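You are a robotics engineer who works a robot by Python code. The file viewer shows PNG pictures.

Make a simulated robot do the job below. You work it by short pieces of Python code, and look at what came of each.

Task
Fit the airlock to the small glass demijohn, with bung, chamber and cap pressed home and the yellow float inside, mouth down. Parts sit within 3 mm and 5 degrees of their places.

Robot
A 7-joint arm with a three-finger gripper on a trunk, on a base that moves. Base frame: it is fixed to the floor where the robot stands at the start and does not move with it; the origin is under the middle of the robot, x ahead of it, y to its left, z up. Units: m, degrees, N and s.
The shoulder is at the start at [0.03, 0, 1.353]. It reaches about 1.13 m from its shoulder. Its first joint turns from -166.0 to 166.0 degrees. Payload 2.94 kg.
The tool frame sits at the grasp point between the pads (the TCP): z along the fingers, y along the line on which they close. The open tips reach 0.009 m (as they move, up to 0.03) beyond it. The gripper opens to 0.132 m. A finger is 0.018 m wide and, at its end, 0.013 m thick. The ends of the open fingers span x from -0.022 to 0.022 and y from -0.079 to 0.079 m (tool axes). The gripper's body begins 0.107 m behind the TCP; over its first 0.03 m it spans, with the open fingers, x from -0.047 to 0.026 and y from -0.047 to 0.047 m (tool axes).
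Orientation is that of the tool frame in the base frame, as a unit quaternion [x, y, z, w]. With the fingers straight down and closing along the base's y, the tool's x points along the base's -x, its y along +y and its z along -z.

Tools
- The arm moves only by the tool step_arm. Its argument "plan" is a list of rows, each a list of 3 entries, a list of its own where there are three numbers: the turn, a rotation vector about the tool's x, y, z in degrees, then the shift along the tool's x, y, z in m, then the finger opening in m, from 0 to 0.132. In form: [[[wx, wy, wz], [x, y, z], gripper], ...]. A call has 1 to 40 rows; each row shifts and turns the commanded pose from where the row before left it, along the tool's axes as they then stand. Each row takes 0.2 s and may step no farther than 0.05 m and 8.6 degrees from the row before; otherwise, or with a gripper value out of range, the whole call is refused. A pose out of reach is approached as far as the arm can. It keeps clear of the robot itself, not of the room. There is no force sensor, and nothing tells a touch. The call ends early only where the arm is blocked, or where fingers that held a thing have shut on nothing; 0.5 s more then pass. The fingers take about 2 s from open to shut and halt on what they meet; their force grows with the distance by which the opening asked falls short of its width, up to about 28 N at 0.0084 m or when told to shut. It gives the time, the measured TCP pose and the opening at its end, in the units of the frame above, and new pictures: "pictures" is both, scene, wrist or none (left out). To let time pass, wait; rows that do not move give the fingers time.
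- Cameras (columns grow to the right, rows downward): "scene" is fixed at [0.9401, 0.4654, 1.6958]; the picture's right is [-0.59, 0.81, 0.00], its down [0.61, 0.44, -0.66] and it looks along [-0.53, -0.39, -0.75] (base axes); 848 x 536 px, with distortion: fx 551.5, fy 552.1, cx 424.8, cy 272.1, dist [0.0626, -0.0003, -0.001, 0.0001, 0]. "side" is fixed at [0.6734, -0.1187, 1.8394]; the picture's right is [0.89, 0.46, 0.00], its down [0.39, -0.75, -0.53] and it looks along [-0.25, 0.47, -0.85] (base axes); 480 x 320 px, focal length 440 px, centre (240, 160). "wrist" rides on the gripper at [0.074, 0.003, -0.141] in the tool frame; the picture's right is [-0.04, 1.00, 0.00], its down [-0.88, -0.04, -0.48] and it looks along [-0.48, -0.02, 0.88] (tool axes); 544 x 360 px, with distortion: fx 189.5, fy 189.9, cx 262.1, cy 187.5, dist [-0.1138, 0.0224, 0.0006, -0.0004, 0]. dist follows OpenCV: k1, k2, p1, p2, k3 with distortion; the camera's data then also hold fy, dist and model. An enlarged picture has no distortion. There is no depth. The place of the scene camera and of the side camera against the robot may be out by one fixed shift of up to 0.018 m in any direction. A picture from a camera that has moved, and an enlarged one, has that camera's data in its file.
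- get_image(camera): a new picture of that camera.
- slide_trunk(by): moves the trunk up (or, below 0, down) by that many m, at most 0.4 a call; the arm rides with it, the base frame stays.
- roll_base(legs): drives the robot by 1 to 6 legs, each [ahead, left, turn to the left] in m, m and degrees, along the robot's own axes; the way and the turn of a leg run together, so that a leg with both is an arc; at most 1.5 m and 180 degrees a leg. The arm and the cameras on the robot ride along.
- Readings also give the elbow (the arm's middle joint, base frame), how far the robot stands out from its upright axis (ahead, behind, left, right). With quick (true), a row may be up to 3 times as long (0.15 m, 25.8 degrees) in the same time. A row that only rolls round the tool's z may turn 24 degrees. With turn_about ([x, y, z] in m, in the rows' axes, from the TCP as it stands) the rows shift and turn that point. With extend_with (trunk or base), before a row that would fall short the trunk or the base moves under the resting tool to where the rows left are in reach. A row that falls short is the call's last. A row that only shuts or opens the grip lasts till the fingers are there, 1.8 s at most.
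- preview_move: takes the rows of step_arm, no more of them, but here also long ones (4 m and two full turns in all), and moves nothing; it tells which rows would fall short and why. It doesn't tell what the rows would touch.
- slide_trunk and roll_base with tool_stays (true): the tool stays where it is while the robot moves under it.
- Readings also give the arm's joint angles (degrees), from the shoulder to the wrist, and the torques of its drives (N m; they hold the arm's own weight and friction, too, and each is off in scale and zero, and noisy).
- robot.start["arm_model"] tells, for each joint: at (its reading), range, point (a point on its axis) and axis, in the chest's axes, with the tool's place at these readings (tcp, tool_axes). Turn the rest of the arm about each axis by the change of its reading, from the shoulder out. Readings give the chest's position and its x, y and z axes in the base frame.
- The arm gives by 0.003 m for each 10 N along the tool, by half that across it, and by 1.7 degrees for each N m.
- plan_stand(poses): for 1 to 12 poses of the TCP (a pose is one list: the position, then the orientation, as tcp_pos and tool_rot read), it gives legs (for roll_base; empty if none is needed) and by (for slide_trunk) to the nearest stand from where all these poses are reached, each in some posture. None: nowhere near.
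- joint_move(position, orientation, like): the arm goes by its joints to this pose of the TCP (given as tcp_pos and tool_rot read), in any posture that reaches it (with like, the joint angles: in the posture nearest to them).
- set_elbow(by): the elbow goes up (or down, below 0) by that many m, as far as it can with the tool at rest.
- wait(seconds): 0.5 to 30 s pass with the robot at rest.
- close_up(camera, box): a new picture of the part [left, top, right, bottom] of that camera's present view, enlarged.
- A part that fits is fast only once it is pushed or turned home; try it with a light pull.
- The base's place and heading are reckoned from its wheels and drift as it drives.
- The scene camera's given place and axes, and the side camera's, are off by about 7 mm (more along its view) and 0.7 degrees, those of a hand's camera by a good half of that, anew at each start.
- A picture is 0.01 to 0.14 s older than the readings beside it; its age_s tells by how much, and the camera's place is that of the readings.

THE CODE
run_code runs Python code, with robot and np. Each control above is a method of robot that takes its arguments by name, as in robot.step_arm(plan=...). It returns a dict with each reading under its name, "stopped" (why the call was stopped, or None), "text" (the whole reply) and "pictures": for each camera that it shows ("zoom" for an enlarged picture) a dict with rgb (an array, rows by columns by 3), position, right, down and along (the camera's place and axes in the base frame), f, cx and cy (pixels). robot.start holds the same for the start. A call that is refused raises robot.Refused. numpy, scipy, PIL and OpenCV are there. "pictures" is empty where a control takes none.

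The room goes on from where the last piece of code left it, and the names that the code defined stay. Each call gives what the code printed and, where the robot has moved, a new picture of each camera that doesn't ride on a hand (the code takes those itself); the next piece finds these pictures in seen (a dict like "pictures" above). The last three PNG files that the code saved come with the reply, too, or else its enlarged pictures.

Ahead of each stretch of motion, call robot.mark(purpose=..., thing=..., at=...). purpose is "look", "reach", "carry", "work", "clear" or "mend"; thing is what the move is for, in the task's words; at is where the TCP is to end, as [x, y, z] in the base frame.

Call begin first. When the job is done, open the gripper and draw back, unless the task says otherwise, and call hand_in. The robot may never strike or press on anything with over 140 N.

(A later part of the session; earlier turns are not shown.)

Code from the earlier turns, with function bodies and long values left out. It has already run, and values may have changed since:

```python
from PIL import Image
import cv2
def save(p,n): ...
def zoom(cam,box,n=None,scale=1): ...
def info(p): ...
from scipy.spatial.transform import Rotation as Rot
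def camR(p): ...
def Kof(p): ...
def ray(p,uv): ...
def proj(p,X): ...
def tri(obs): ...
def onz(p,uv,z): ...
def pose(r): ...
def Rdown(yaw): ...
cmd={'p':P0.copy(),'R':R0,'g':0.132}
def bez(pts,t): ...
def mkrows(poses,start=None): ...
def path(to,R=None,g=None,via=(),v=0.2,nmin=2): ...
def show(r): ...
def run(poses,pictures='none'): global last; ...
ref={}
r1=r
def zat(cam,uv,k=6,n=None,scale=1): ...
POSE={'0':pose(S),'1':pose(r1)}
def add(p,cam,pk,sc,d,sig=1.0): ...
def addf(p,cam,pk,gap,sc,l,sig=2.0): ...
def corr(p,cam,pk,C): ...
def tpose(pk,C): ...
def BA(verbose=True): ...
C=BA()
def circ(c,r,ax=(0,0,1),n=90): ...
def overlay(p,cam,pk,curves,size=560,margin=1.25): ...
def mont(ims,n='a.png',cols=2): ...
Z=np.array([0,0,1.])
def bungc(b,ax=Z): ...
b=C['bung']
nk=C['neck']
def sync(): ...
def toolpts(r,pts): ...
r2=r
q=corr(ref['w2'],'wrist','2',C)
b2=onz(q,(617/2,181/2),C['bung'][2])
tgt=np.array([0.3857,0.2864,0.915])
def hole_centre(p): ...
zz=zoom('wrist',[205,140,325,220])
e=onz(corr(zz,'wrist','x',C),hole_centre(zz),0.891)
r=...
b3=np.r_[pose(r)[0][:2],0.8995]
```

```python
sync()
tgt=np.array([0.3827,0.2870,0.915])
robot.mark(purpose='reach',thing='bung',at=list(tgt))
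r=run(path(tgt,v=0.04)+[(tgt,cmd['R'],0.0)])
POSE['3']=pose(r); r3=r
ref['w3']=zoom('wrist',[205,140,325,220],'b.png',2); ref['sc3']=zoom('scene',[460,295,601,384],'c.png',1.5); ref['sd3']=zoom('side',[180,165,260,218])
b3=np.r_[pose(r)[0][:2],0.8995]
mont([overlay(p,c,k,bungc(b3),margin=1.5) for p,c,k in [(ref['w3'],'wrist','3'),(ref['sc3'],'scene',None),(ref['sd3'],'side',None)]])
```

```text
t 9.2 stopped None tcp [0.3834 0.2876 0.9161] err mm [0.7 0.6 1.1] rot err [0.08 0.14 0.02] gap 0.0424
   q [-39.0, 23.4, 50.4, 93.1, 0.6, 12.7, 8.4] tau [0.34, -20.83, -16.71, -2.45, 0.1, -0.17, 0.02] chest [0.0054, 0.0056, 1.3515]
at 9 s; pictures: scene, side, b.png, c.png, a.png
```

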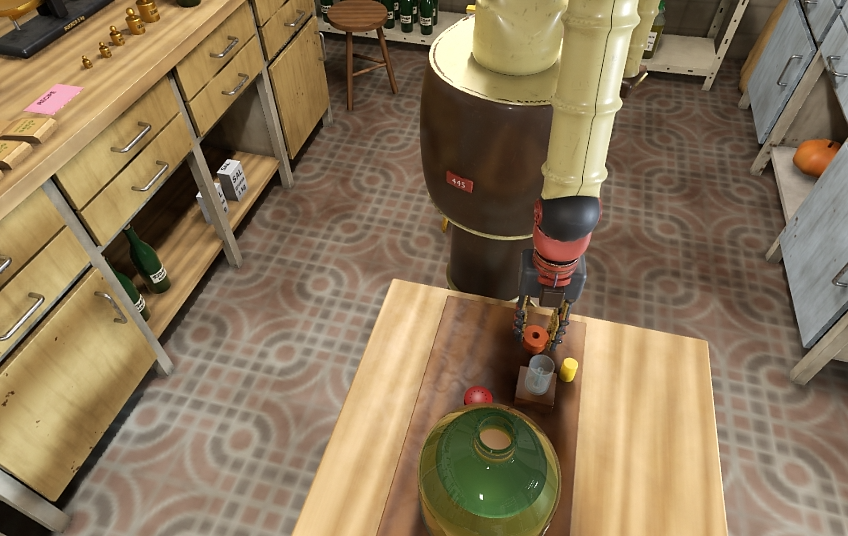

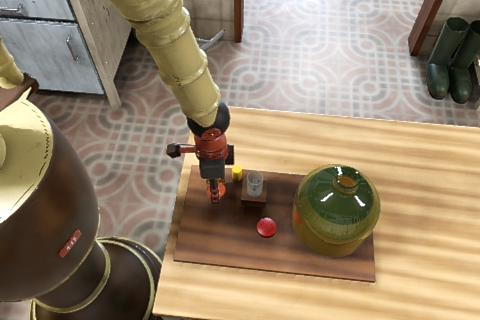

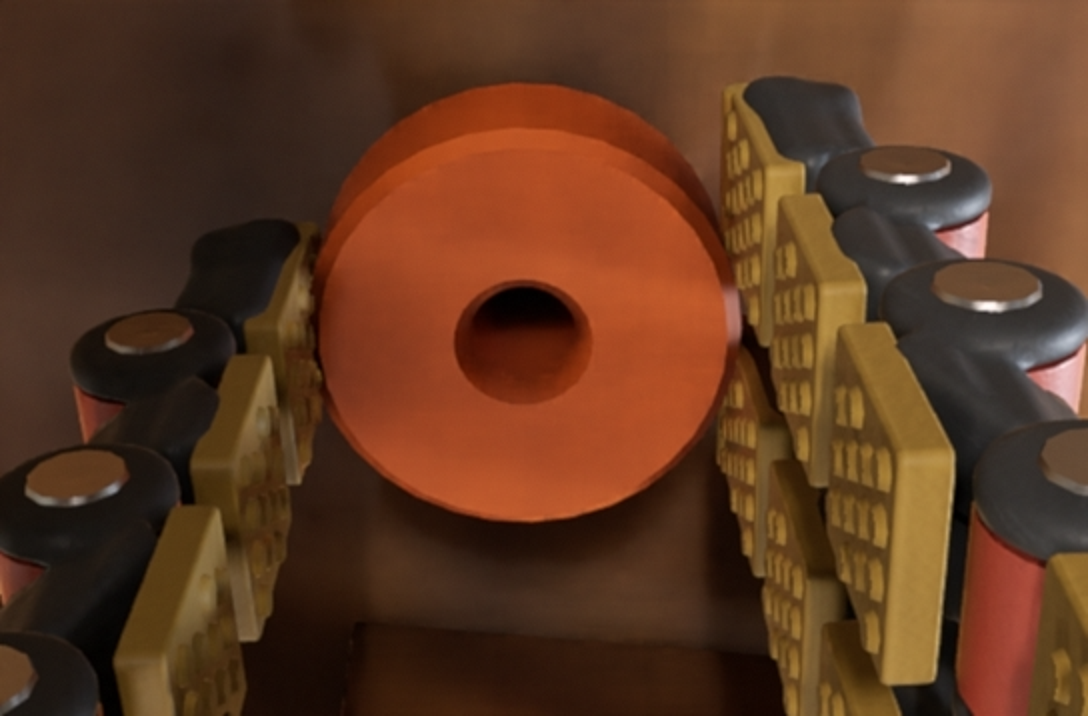

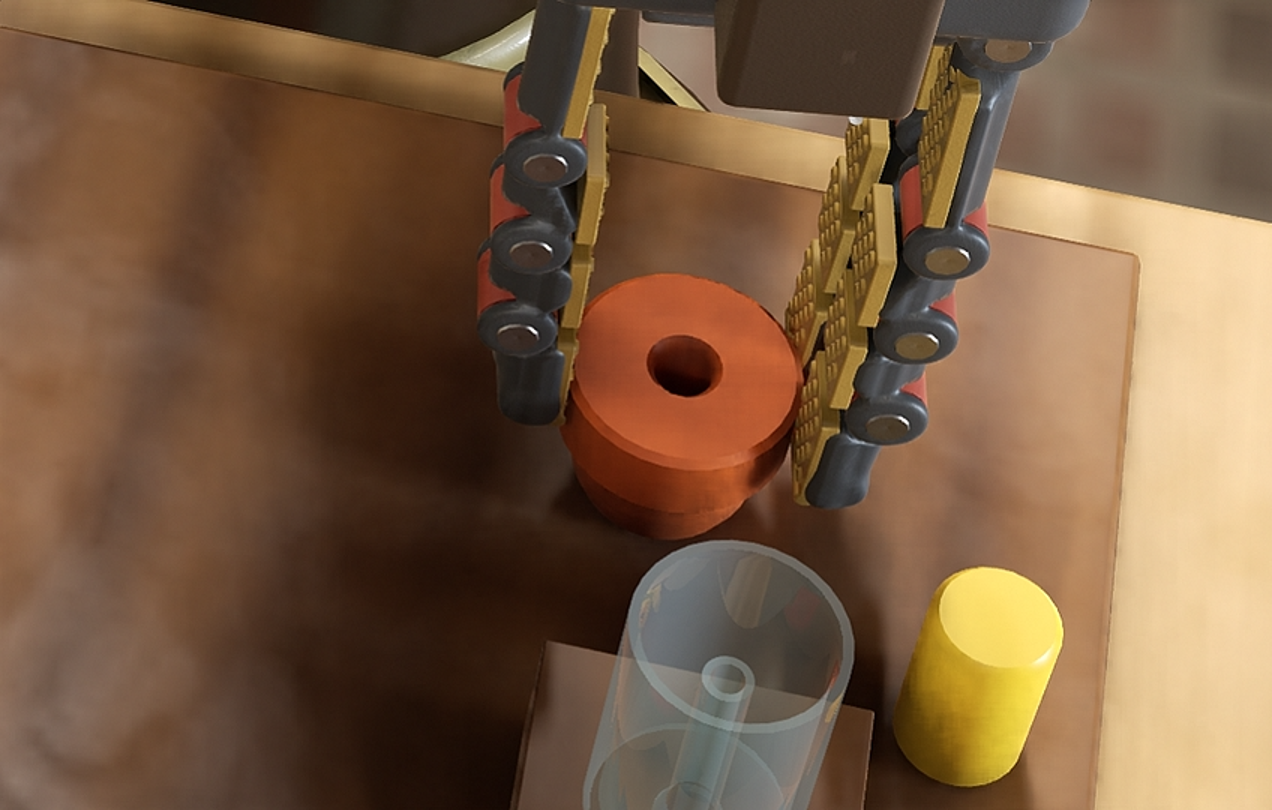

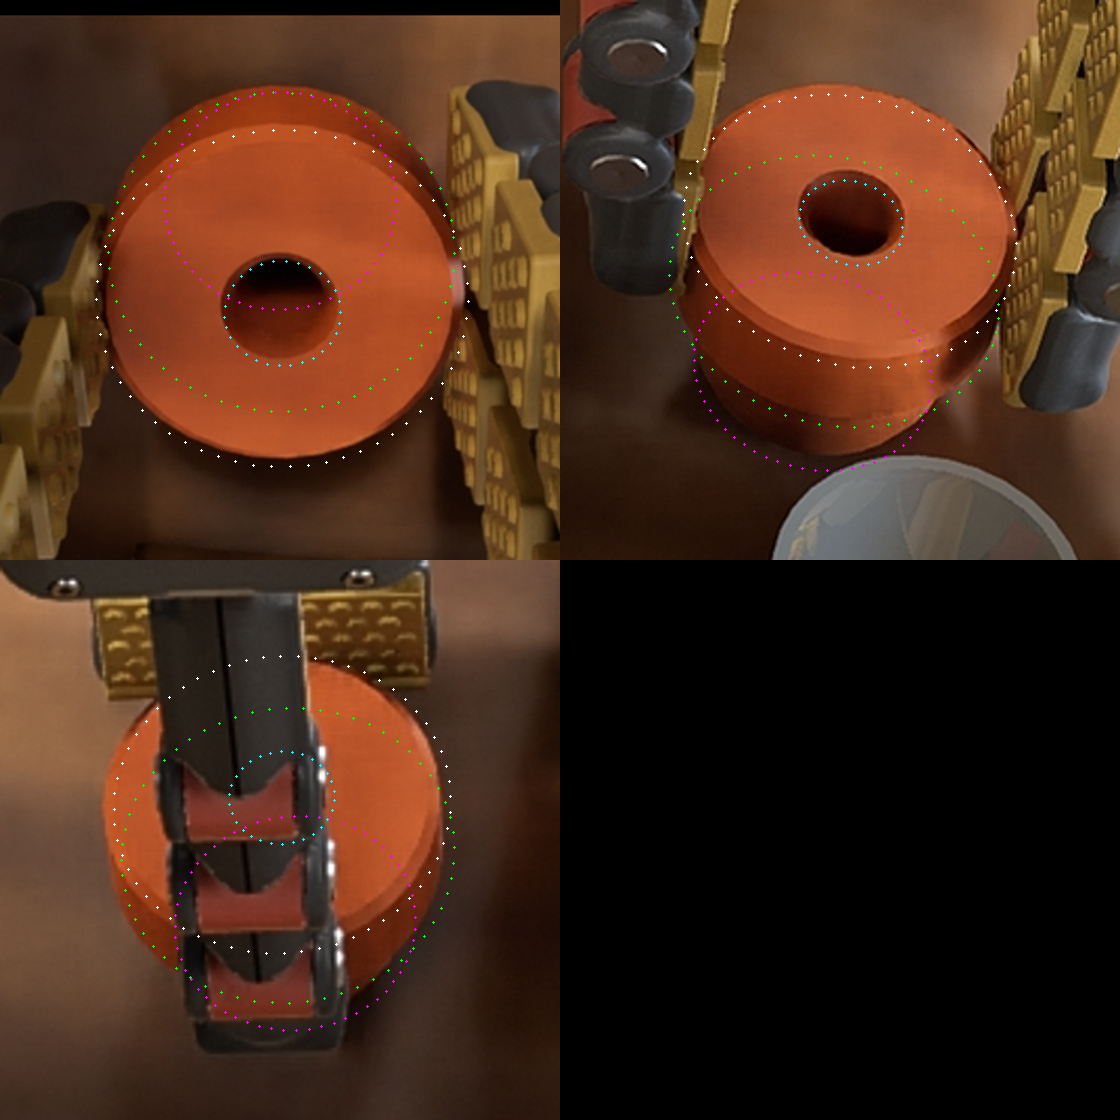

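```python
sync()
tgt=np.array([0.6560,0.3548,1.146])
robot.mark(purpose='carry',thing='bung',at=list(tgt))
r=run(path(tgt,via=[(0.383,0.288,1.16),(0.60,0.342,1.215)],v=0.22))
POSE['4']=pose(r); r4=r
def zpt(cam,X,k=6,n=None,scale=1):
    p=ref['sc'] if cam=='scene' else ref['sd'] if cam=='side' else robot.get_image(camera='wrist')['pictures']['wrist']
    return zat(cam,proj(corr(p,cam,'x',C),X)[0],k,n,scale)
X=C['neck']+[0,0,0.025]
ref['w4']=zpt('wrist',X,4,'a.png',2); ref['sc4']=zpt('scene',X,5,'b.png',1.5); ref['sd4']=zpt('side',X,5,'c.png',2)
```

```text
t 12.4 stopped None tcp [0.6543 0.3554 1.145 ] err mm [-1.7  0.6 -1. ] rot err [0.08 0.14 0.02] gap 0.0424
   q [-29.5, 35.1, 24.2, 64.5, 0.2, 55.7, -0.6] tau [0.1, -28.52, -22.64, -8.38, -0.04, -0.15, 0.1] chest [0.0065, 0.0062, 1.3513]
at 12 s; pictures: scene, side, a.png, b.png, c.png
```

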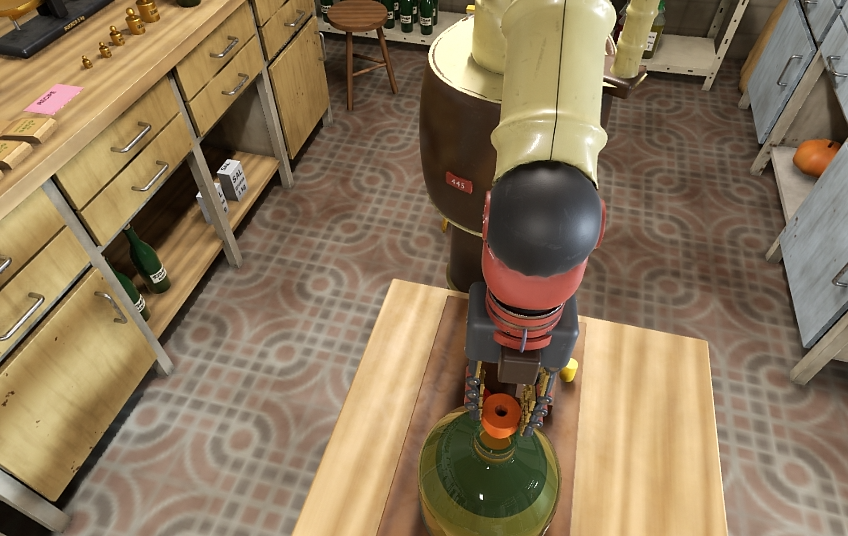

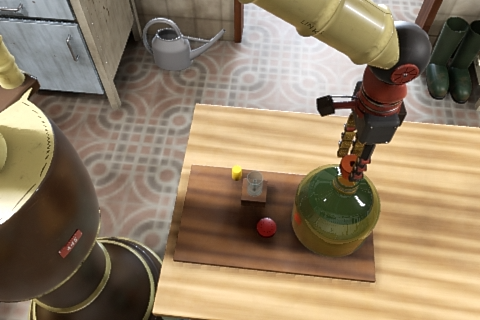

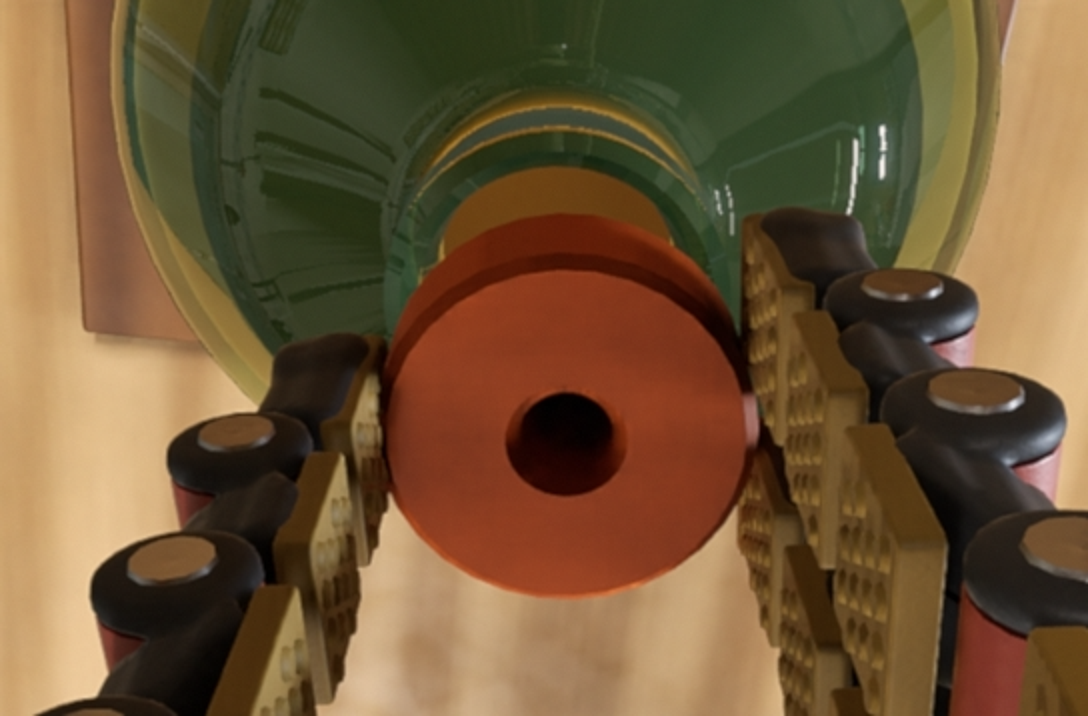

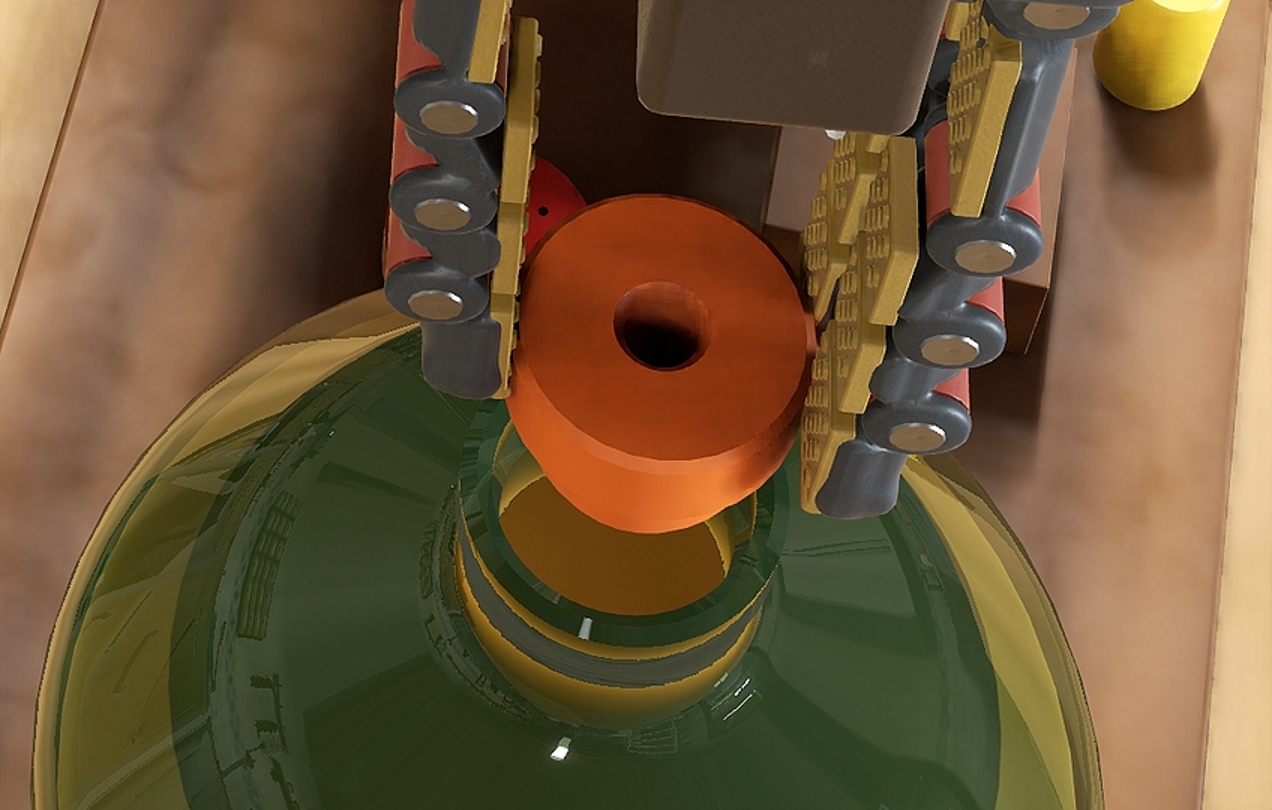

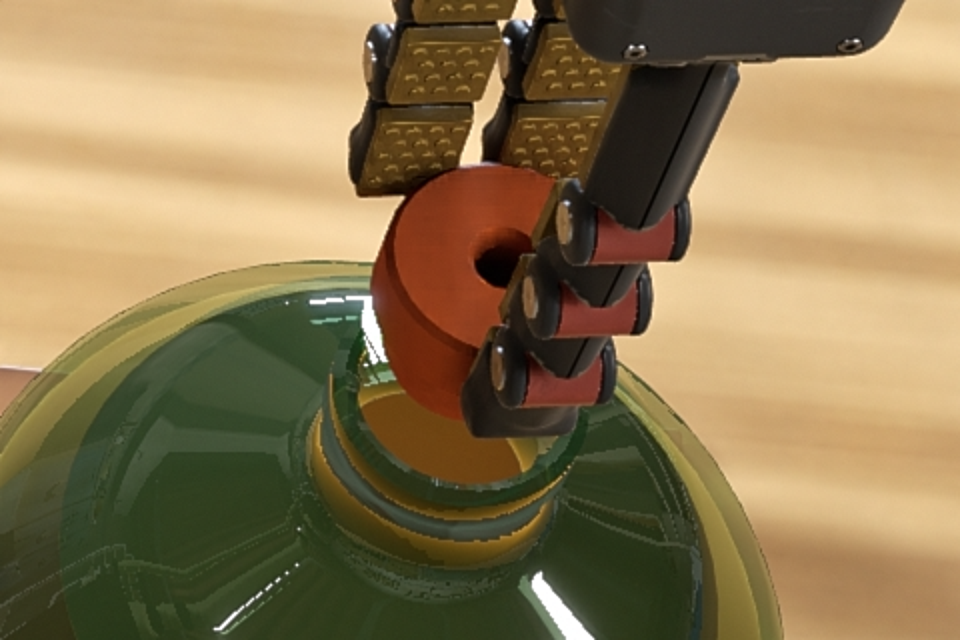

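```python
qw=corr(ref['w4'],'wrist','x',C); qs=corr(ref['sc4'],'scene',None,C); qd=corr(ref['sd4'],'side',None,C)
def U(uv,sc): return (np.array(uv,float)+.5)/sc-.5
b4,e=tri([(qw,U((566,441),2)),(qs,U((661,325),1.5)),(qd,U((506,257),2))]); print(b4,e,pose(r4)[1].inv().apply(b4-pose(r4)[0]))
print(tri([(qs,U((661,325),1.5)),(qd,U((506,257),2))]))
V4=[(ref['w4'],'wrist','4'),(ref['sc4'],'scene',None),(ref['sd4'],'side',None)]
mont([overlay(p,c,k,bungc(b4),margin=1.3) for p,c,k in V4])
mont([overlay(p,c,k,[circ(nk,.0205,Z,50),circ(nk-Z*.001,.0255,Z,50)],margin=1.3) for p,c,k in V4],'b.png')
```

```text
[0.6537 0.3547 1.1274] [array([ 0.2, -0.9, -0.1]), array([-0. ,  0.6, -0.1]), array([-0.2,  0.3,  0.2])] [ 0.0008 -0.0004  0.0176]
(array([0.6539, 0.3541, 1.1277]), [array([ 0., -0., -0.]), array([-0.,  0.,  0.])])
at 12 s; pictures: a.png, b.png
```

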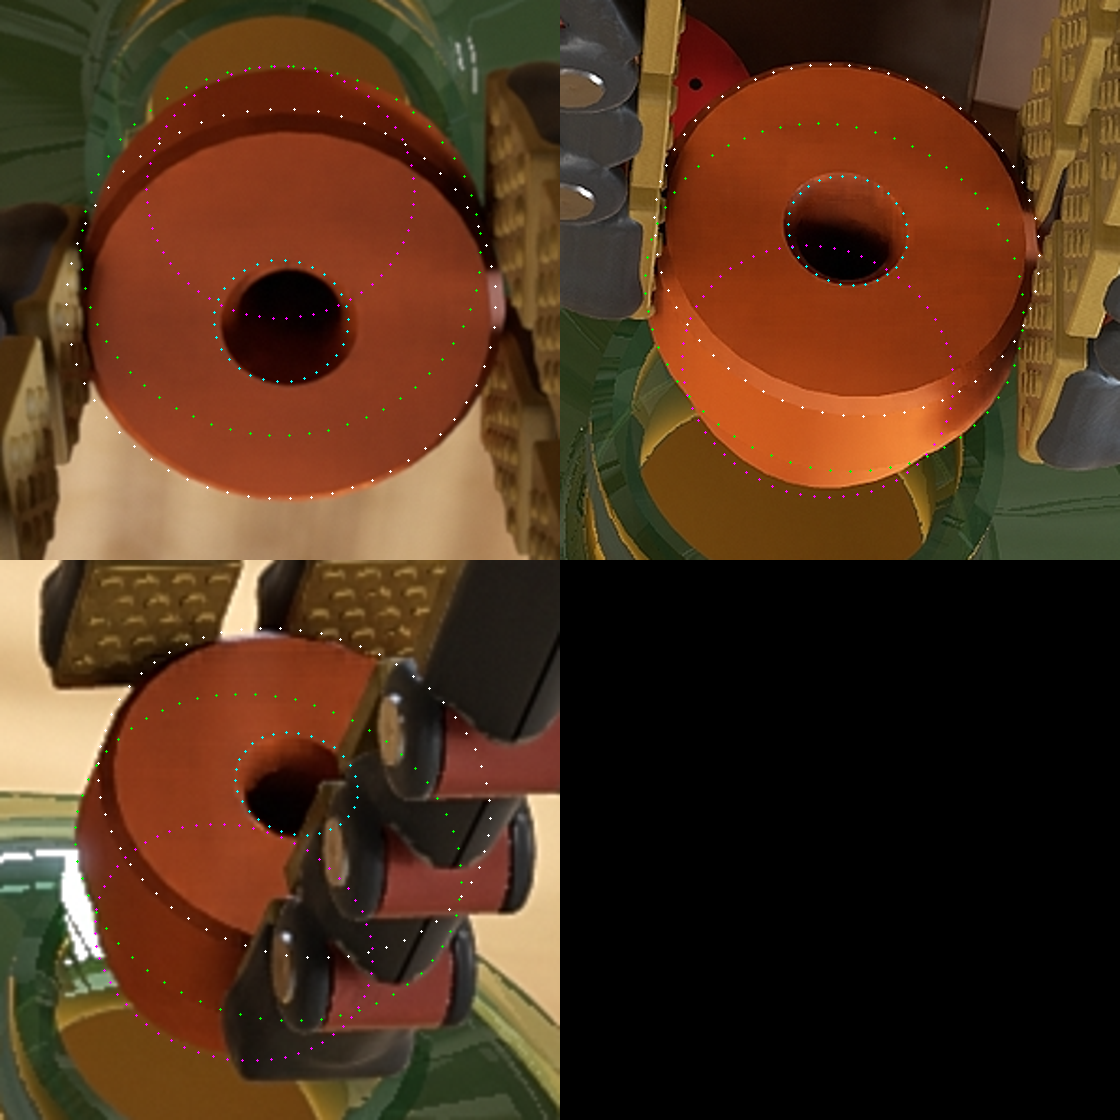

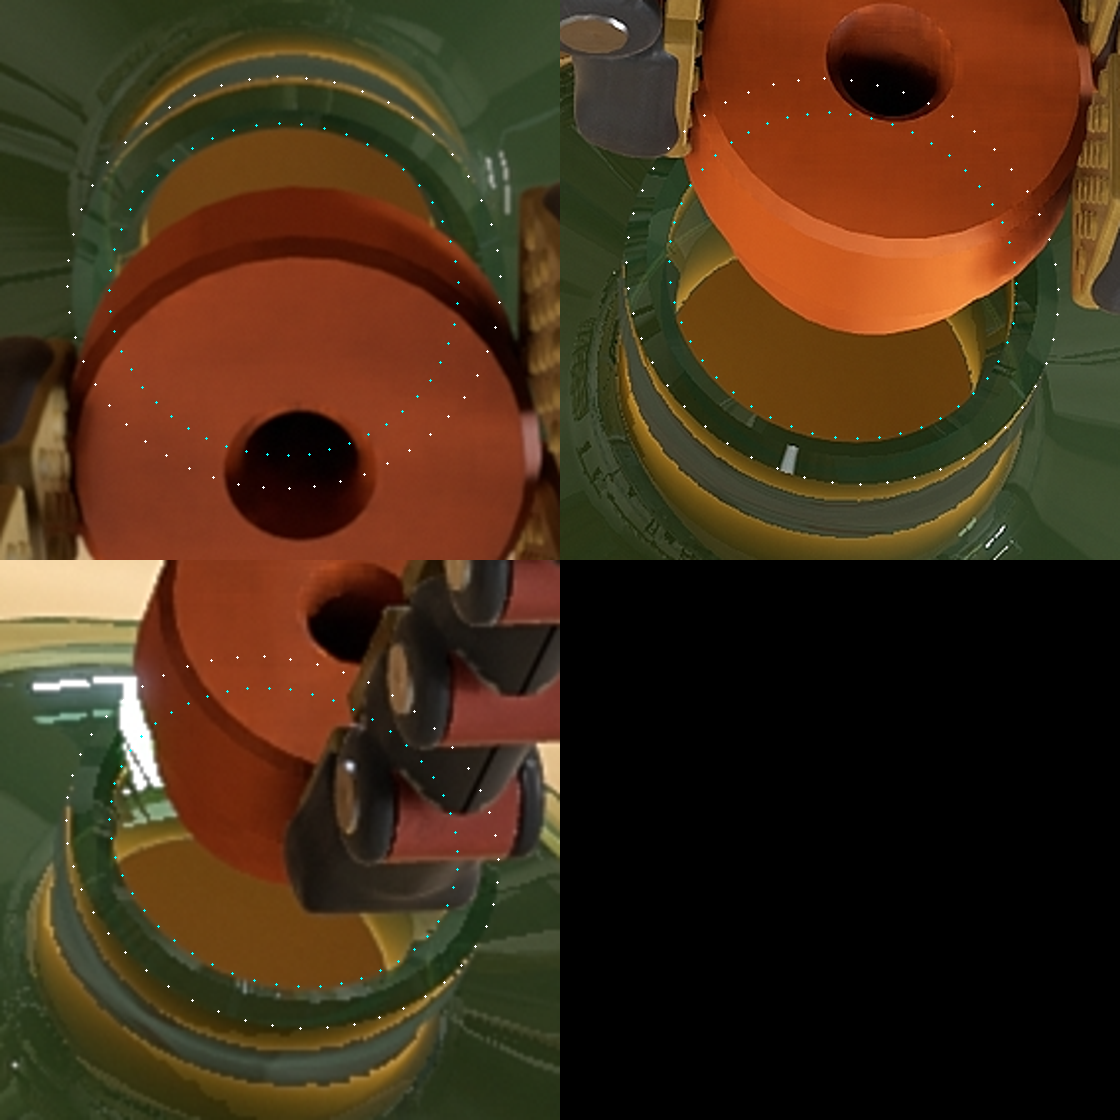

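```python
sync()
tgt=cmd['p']+[0.0013,0.0001,-0.033]
robot.mark(purpose='carry',thing='bung',at=list(tgt))
r=run(path(tgt,via=[tgt+[0,0,0.027]],v=0.035))
r5=r
def look(X,kw=4,ks=6,kd=6):
    return [(zpt('wrist',X,kw),'wrist','x'),(zpt('scene',X,ks),'scene',None),(zpt('side',X,kd),'side',None)]
V=look(nk+Z*.01); V5=V
bb=np.r_[nk[:2],b4[2]-0.033]
mont([overlay(p,c,k,bungc(bb)[:3]+[circ(nk-Z*.001,.0255,Z,50)],margin=1.3) for p,c,k in V])
```

```text
t 14.0 stopped None tcp [0.6567 0.3558 1.1114] err mm [ 1.1  0.3 -0.6] rot err [0.08 0.14 0.02] gap 0.0424
   q [-29.4, 37.5, 25.1, 63.7, 0.2, 53.4, -0.6] tau [0.01, -28.15, -21.82, -7.85, -0.05, -0.54, 0.04] chest [0.0064, 0.006, 1.3513]
at 14 s; pictures: scene, side, a.png
```

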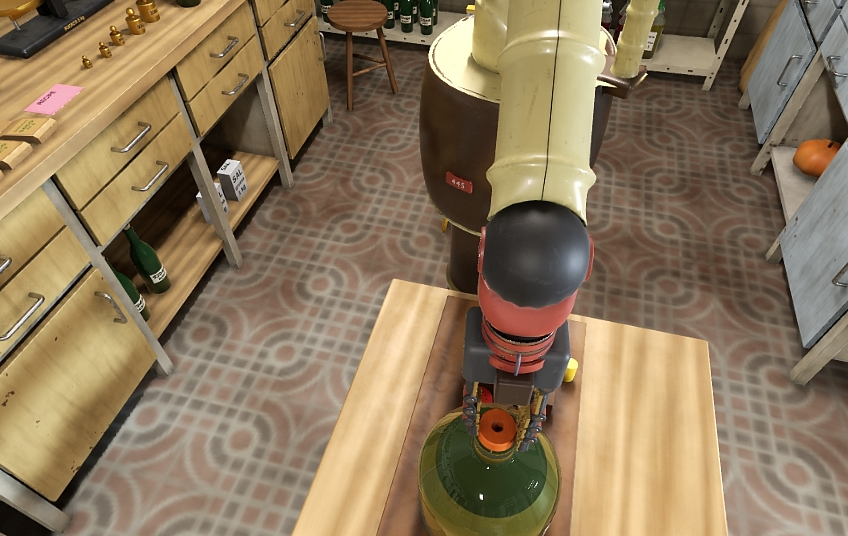

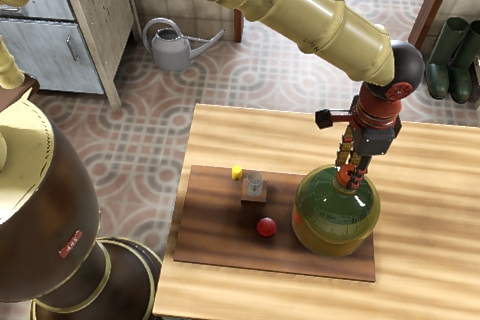

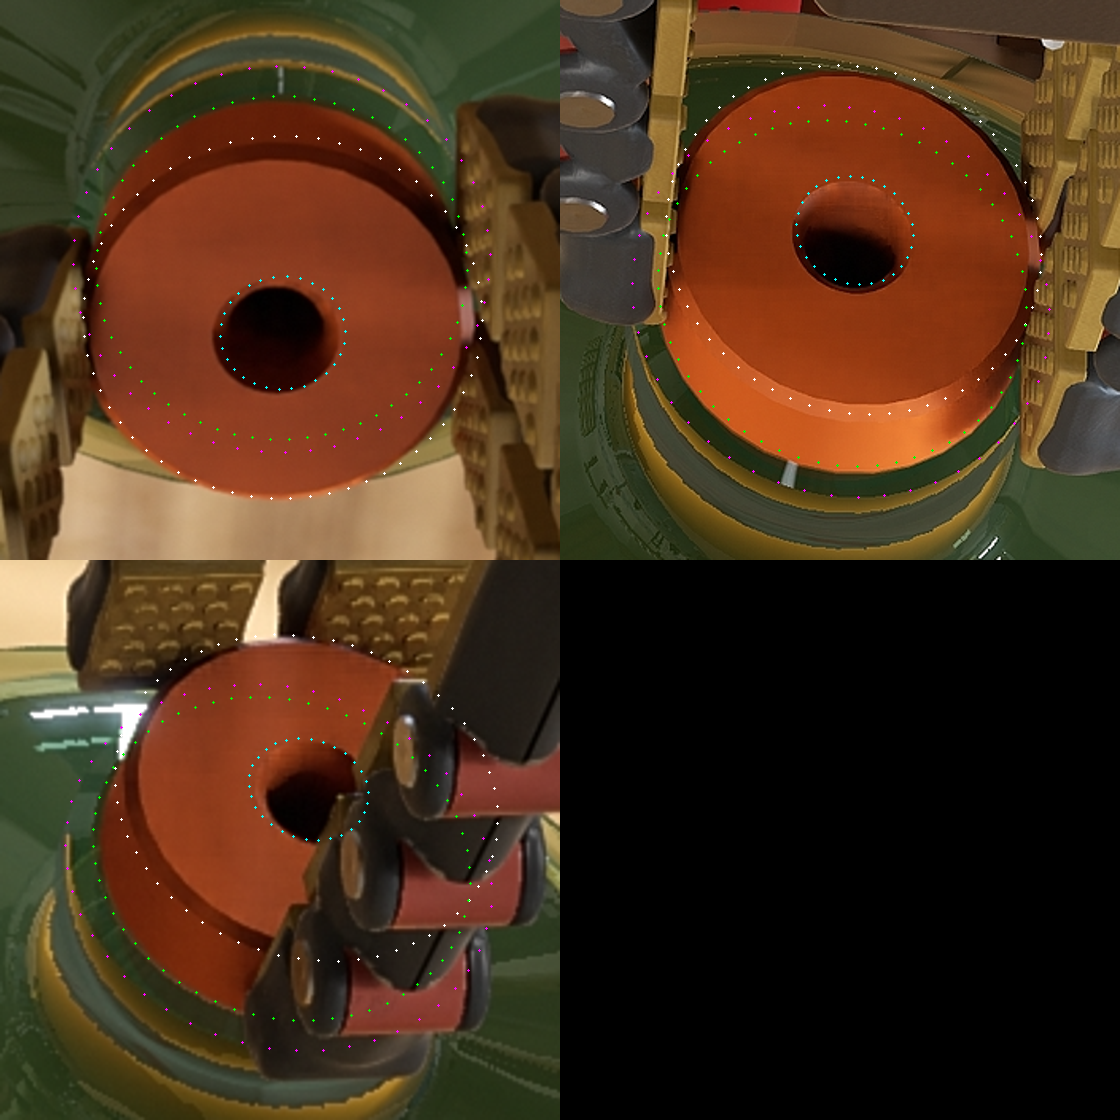

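```python
AM=robot.start['arm_model']
def fk(q):
    pts=np.array(AM['point'],float); ax=np.array(AM['axis'],float); t=np.array(AM['tcp'],float); T=np.array(AM['tool_axes'],float)
    for i in range(7):
        R=Rot.from_rotvec(ax[i]*np.radians(q[i]-AM['at'][i])); o=pts[i].copy()
        pts[i+1:]=R.apply(pts[i+1:]-o)+o if i<6 else pts[i+1:]
        if i<6: ax[i+1:]=R.apply(ax[i+1:])
        t=R.apply(t-o)+o; T=R.apply(T)
    return t,T,np.cross(ax,t-pts)
def force(r,r0):
    J=fk(r['joint angles'])[2]; d=np.array(r['joint torques'])-np.array(r0['joint torques']); w=np.array([1,1,1,1.5,4,4,4.])
    return np.linalg.lstsq(J*w[:,None],d*w,rcond=None)[0]
p5=cmd['p'].copy()
tgt=p5+[-0.0004,-0.0002,-0.009]
robot.mark(purpose='work',thing='bung',at=list(tgt))
r=run(path(tgt,v=0.012)); print('F',force(r,r5)); r6=r
V=look(nk+Z*.01); V6=V
bb=np.r_[nk[:2],1.0932]
mont([overlay(p,c,k,bungc(bb)[:3]+[circ(nk-Z*.001,.0255,Z,50)],margin=1.3) for p,c,k in V])
```

```text
t 15.1 stopped None tcp [0.6559 0.3556 1.1099] err mm [0.7 0.3 6.9] rot err [-0.14  0.08  0.13] gap 0.0427
   q [-29.5, 38.4, 24.8, 62.9, -0.1, 53.8, -0.4] tau [-0.5, -22.34, -18.91, -8.02, 0.33, -3.64, 0.11] chest [0.0036, 0.003, 1.3509]
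F [  9.1142   6.6579 -12.8218]
at 15 s; pictures: scene, side, a.png
```

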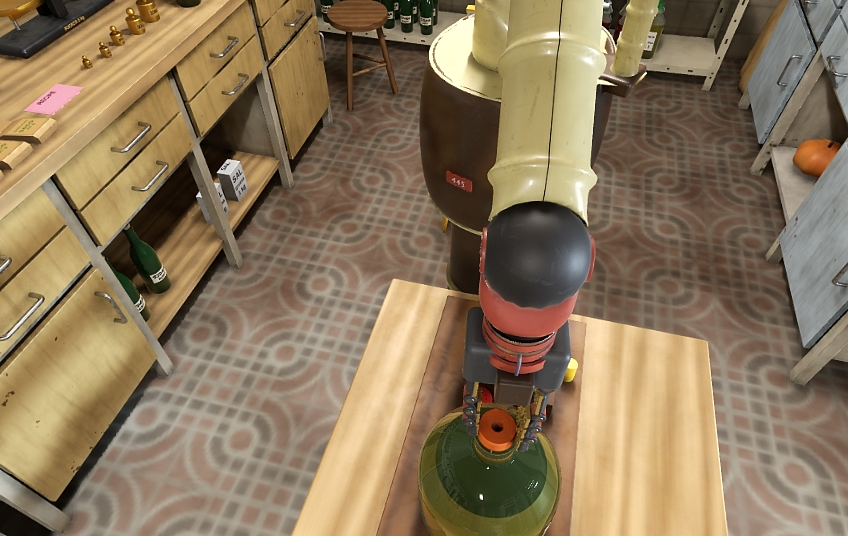

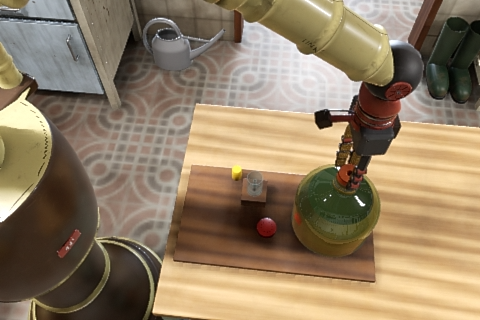

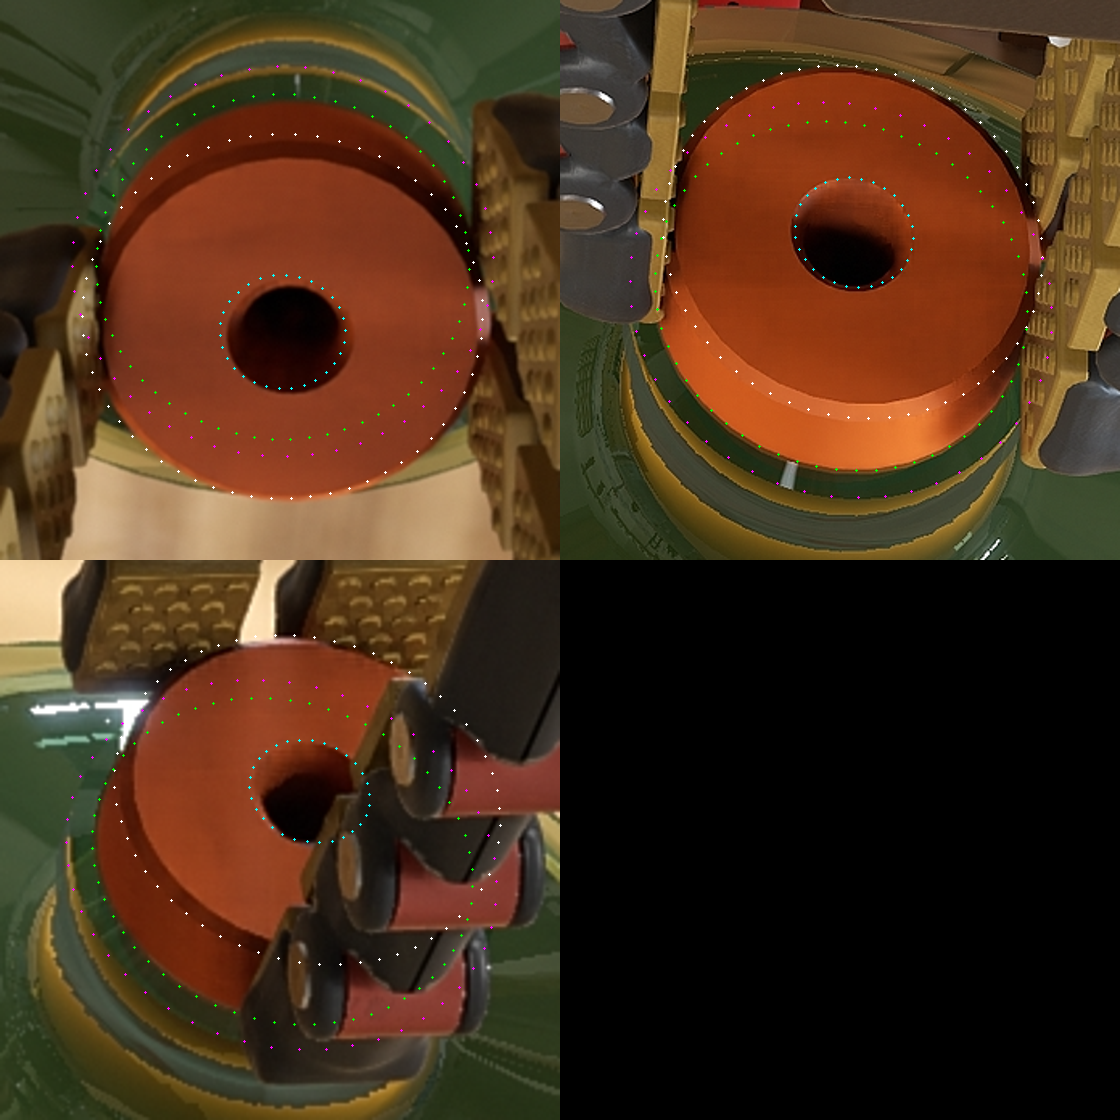

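```python
g=robot.get_image(camera='side'); print(g['text']); print(r6['text']); print(r5['text'])
for rr in (r1,r2,r3,r4,r5,r6):
    t,T,J=fk(rr['joint angles']); A=np.array(rr['chest axes']).T
    print(t, A@t+rr['chest position']-np.array(rr['tcp_pos']))
```

```text
taken
time: 15.1
tcp_pos: [0.6559, 0.3556, 1.1099]
tool_rot: [-0.26, 0.966, -0.001, -0.001]
finger_gap: 0.0427
joint angles: [-29.5, 38.4, 24.8, 62.9, -0.1, 53.8, -0.4]
joint torques: [-0.5, -22.34, -18.91, -8.02, 0.33, -3.64, 0.11]
elbow: [0.3408, 0.1749, 1.5909]
joints allow a turn about the tool's z of: [170.0, -170.0]
trunk travel left (down, up): [-0.416, 0.124]
robot x, y, heading: [0.0004, -0.0026, -0.1]
stands out: [0.72, 0.27, 0.417, 0.27]
chest position: [0.0036, 0.003, 1.3509]
chest axes: [[1.0, -0.0001, -0.0026], [0.0001, 1.0, -0.0021], [0.0026, 0.0021, 1.0]]
time: 14.0
tcp_pos: [0.6567, 0.3558, 1.1114]
tool_rot: [-0.259, 0.966, 0.001, -0.001]
finger_gap: 0.0424
joint angles: [-29.4, 37.5, 25.1, 63.7, 0.2, 53.4, -0.6]
joint torques: [0.01, -28.15, -21.82, -7.85, -0.05, -0.54, 0.04]
elbow: [0.3392, 0.1768, 1.5932]
joints allow a turn about the tool's z of: [170.0, -170.0]
trunk travel left (down, up): [-0.416, 0.124]
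robot x, y, heading: [0.0005, -0.0026, -0.1]
stands out: [0.721, 0.27, 0.415, 0.27]
chest position: [0.0064, 0.006, 1.3513]
chest axes: [[1.0, 0.0, -0.0055], [0.0, 1.0, -0.0037], [0.0055, 0.0037, 1.0]]
[ 0.3886  0.2857 -0.3457] [-0.0023  0.0007  0.0021]
[ 0.395   0.2805 -0.4319] [-0.0028  0.0001  0.0021]
[ 0.3767  0.2841 -0.4305] [-0.0029  0.0006  0.0025]
[ 0.6438  0.3503 -0.1983] [-0.0051  0.0004  0.0031]
[ 0.6462  0.3502 -0.232 ] [-0.0054 -0.0005  0.003 ]
[ 0.649   0.3519 -0.2352] [-0.0039 -0.0013  0.0034]
at 15 s; pictures: none, as the robot has not moved
```

```python
RAD=np.array([nk[0]-0.03,nk[1],0]); RAD/=np.linalg.norm(RAD)
tgt=cmd['p']-RAD*0.005-Z*0.008
robot.mark(purpose='work',thing='bung',at=[0.656,0.3555,1.11])
r=run(path(tgt,v=0.015)); F=force(r,r5); print('F',F,F@RAD); r7=r
V=look(nk+Z*.01); V7=V
mont([overlay(p,c,k,bungc(bb)[:3]+[circ(nk-Z*.001,.0255,Z,50)],margin=1.3) for p,c,k in V])
```

```text
t 16.2 stopped None tcp [0.6557 0.3554 1.1098] err mm [ 4.8  2.6 14.8] rot err [ 0.12 -0.44  0.02] gap 0.0427
   q [-29.5, 38.1, 25.0, 63.2, -0.1, 53.1, -0.4] tau [-0.96, -14.34, -9.55, -1.28, 0.43, -0.44, 0.12] chest [0.0033, 0.0029, 1.351]
F [ -0.8579   1.6127 -19.5804] 0.04922876805095956
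at 16 s; pictures: scene, side, a.png
```

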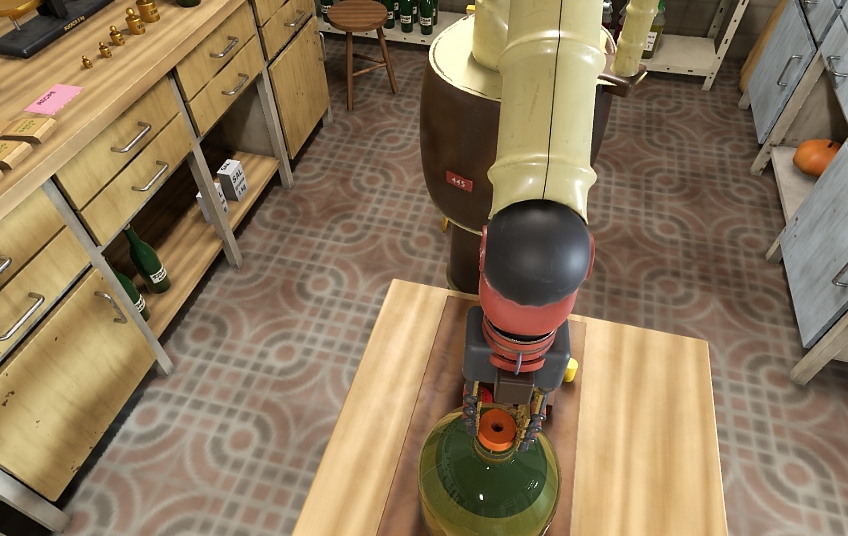

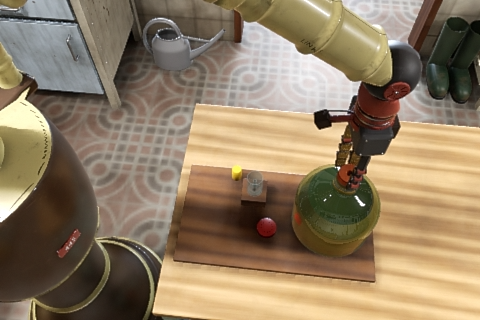

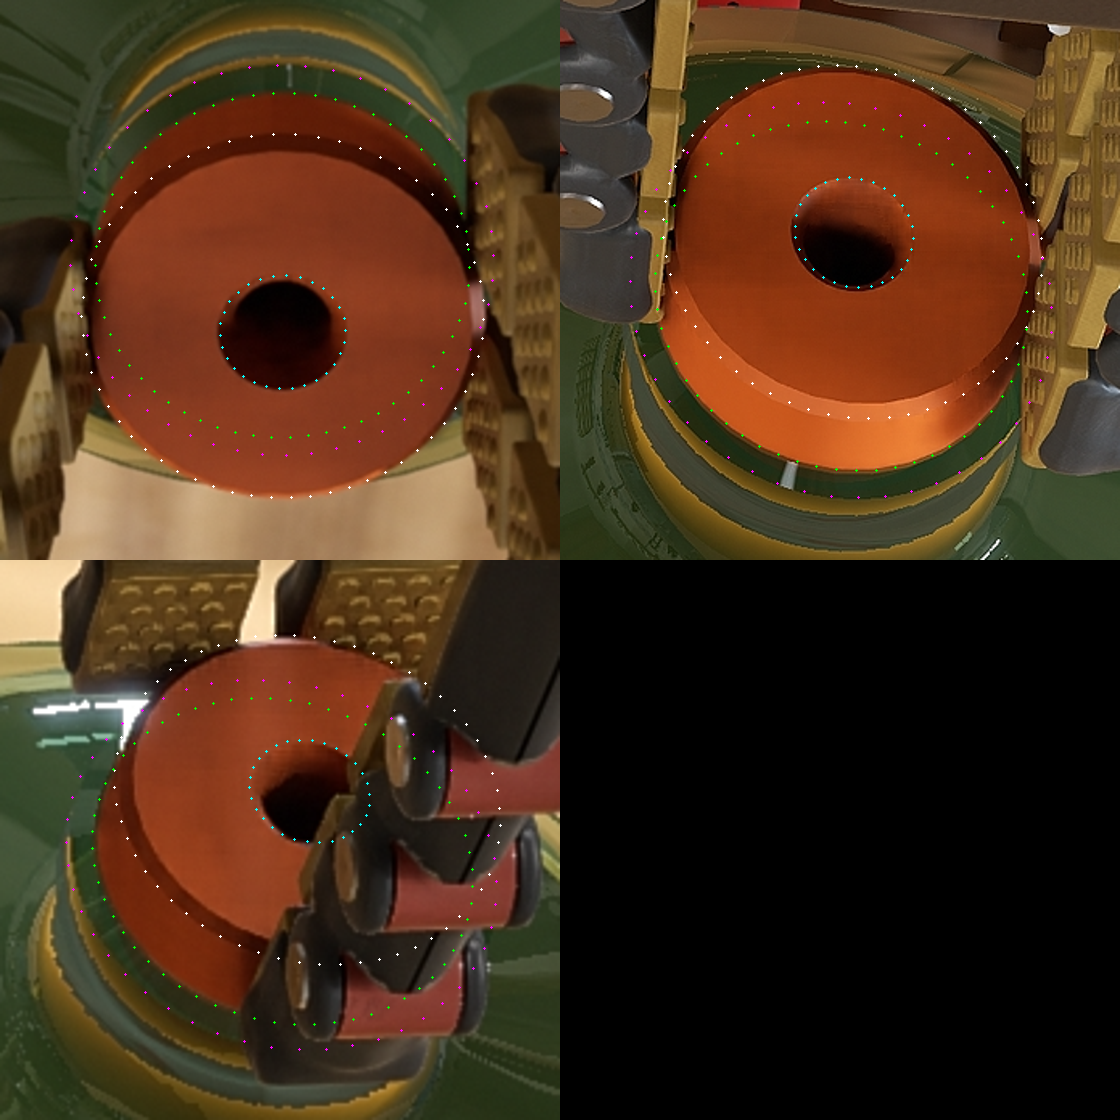

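```python
tgt=cmd['p']+RAD*0.0068+Z*0.020
robot.mark(purpose='work',thing='bung',at=list(tgt))
r=run(path(tgt,v=0.03)); F=force(r,r5); print('F',F,F@RAD); r8=r
V=look(nk+Z*.01); V8=V
mont([overlay(p,c,k,bungc(bb)[:3]+[circ(nk-Z*.001,.0255,Z,50)],margin=1.3) for p,c,k in V])
```

```text
t 17.4 stopped None tcp [0.656  0.3556 1.1099] err mm [-0.8 -0.6 -5.1] rot err [-0.17  0.19  0.02] gap 0.0422
   q [-29.5, 37.6, 25.0, 63.7, 0.0, 53.5, -0.5] tau [0.93, -33.46, -28.47, -12.74, 0.09, -1.93, 0.02] chest [0.0079, 0.0059, 1.3521]
F [4.6658 2.4948 6.5344] 5.289265599531555
at 17 s; pictures: scene, side, a.png
```

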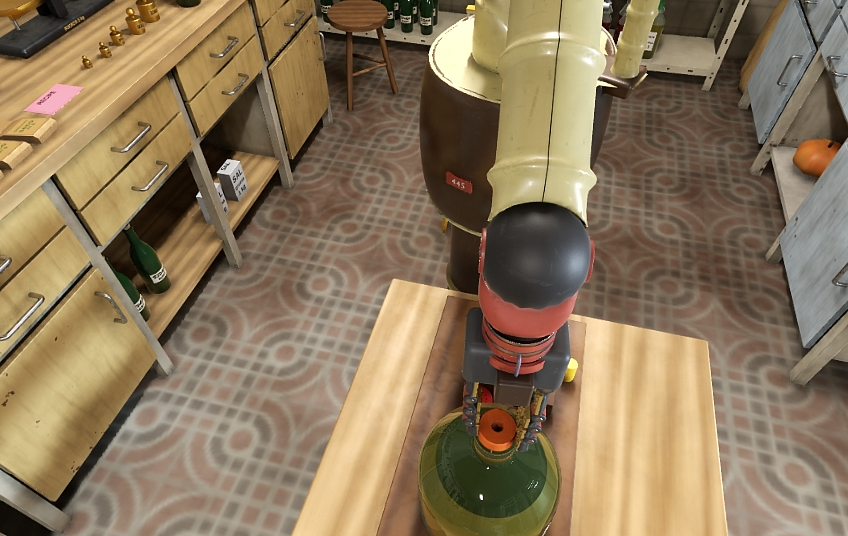

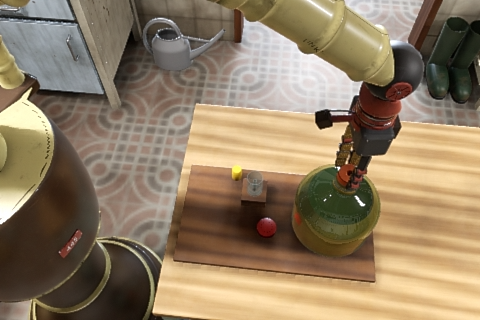

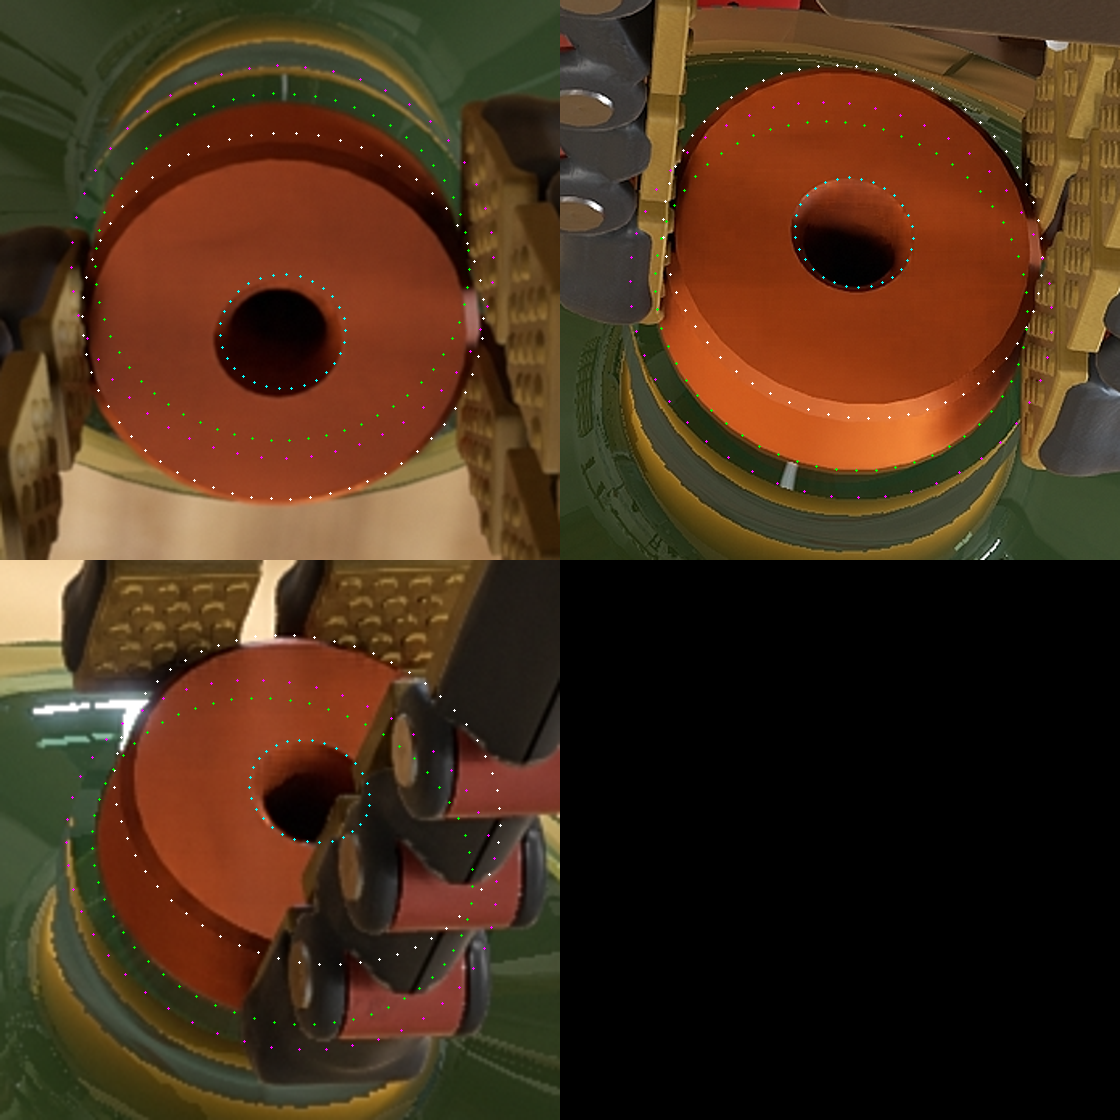

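```python
robot.mark(purpose='clear',thing='bung',at=[0.655,0.355,1.112])
r=run([(cmd['p']-RAD*0.0018-Z*0.003,cmd['R'],0.066),(cmd['p']-RAD*0.0018-Z*0.003,cmd['R'],0.066)])
assert r['finger_gap']>0.055
sync()
tgt=np.array([C['cham'][0],C['cham'][1],1.0])
robot.mark(purpose='reach',thing='chamber',at=[tgt[0],tgt[1],0.945])
r=run(path(tgt,via=[cmd['p']+[0,0,0.11],tgt+[0,0,0.21]],v=0.22)); r9=r
V9=look(C['cham']-Z*.02,kd=5,ks=5)
def chamc(c,ax=Z): return [circ(c,.020,ax,50),circ(c-ax*.014,.0046,ax,16),circ(c-ax*.060,.020,ax,50)]
mont([overlay(p,c,k,chamc(C['cham']),margin=1.3) for p,c,k in V9])
VB=[(zpt('scene',bb,6),'scene',None),(zpt('side',bb,6),'side',None)]
mont([overlay(p,c,k,bungc(bb)[:3]+[circ(nk-Z*.001,.0255,Z,50)],margin=1.3) for p,c,k in VB],'b.png')
```

```text
t 19.1 stopped None tcp [0.6562 0.3545 1.1123] err mm [ 1.  -0.8  0.3] rot err [ 0.06 -0.22  0.02] gap 0.0658
   q [-29.4, 37.1, 25.2, 64.1, 0.1, 53.1, -0.6] tau [1.06, -28.57, -22.59, -7.89, 0.2, -0.15, 0.0] chest [0.0081, 0.0057, 1.3523]
t 22.5 stopped None tcp [0.4626 0.3315 1.0013] err mm [-0.5 -1.6  1.3] rot err [ 0.03 -0.11  0.02] gap 0.0658
   q [-37.5, 22.9, 41.3, 87.7, 0.0, 27.6, 7.4] tau [-0.21, -21.76, -18.83, -5.34, 0.09, -0.03, 0.11] chest [0.0063, 0.0054, 1.3515]
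at 23 s; pictures: scene, side, a.png, b.png
```

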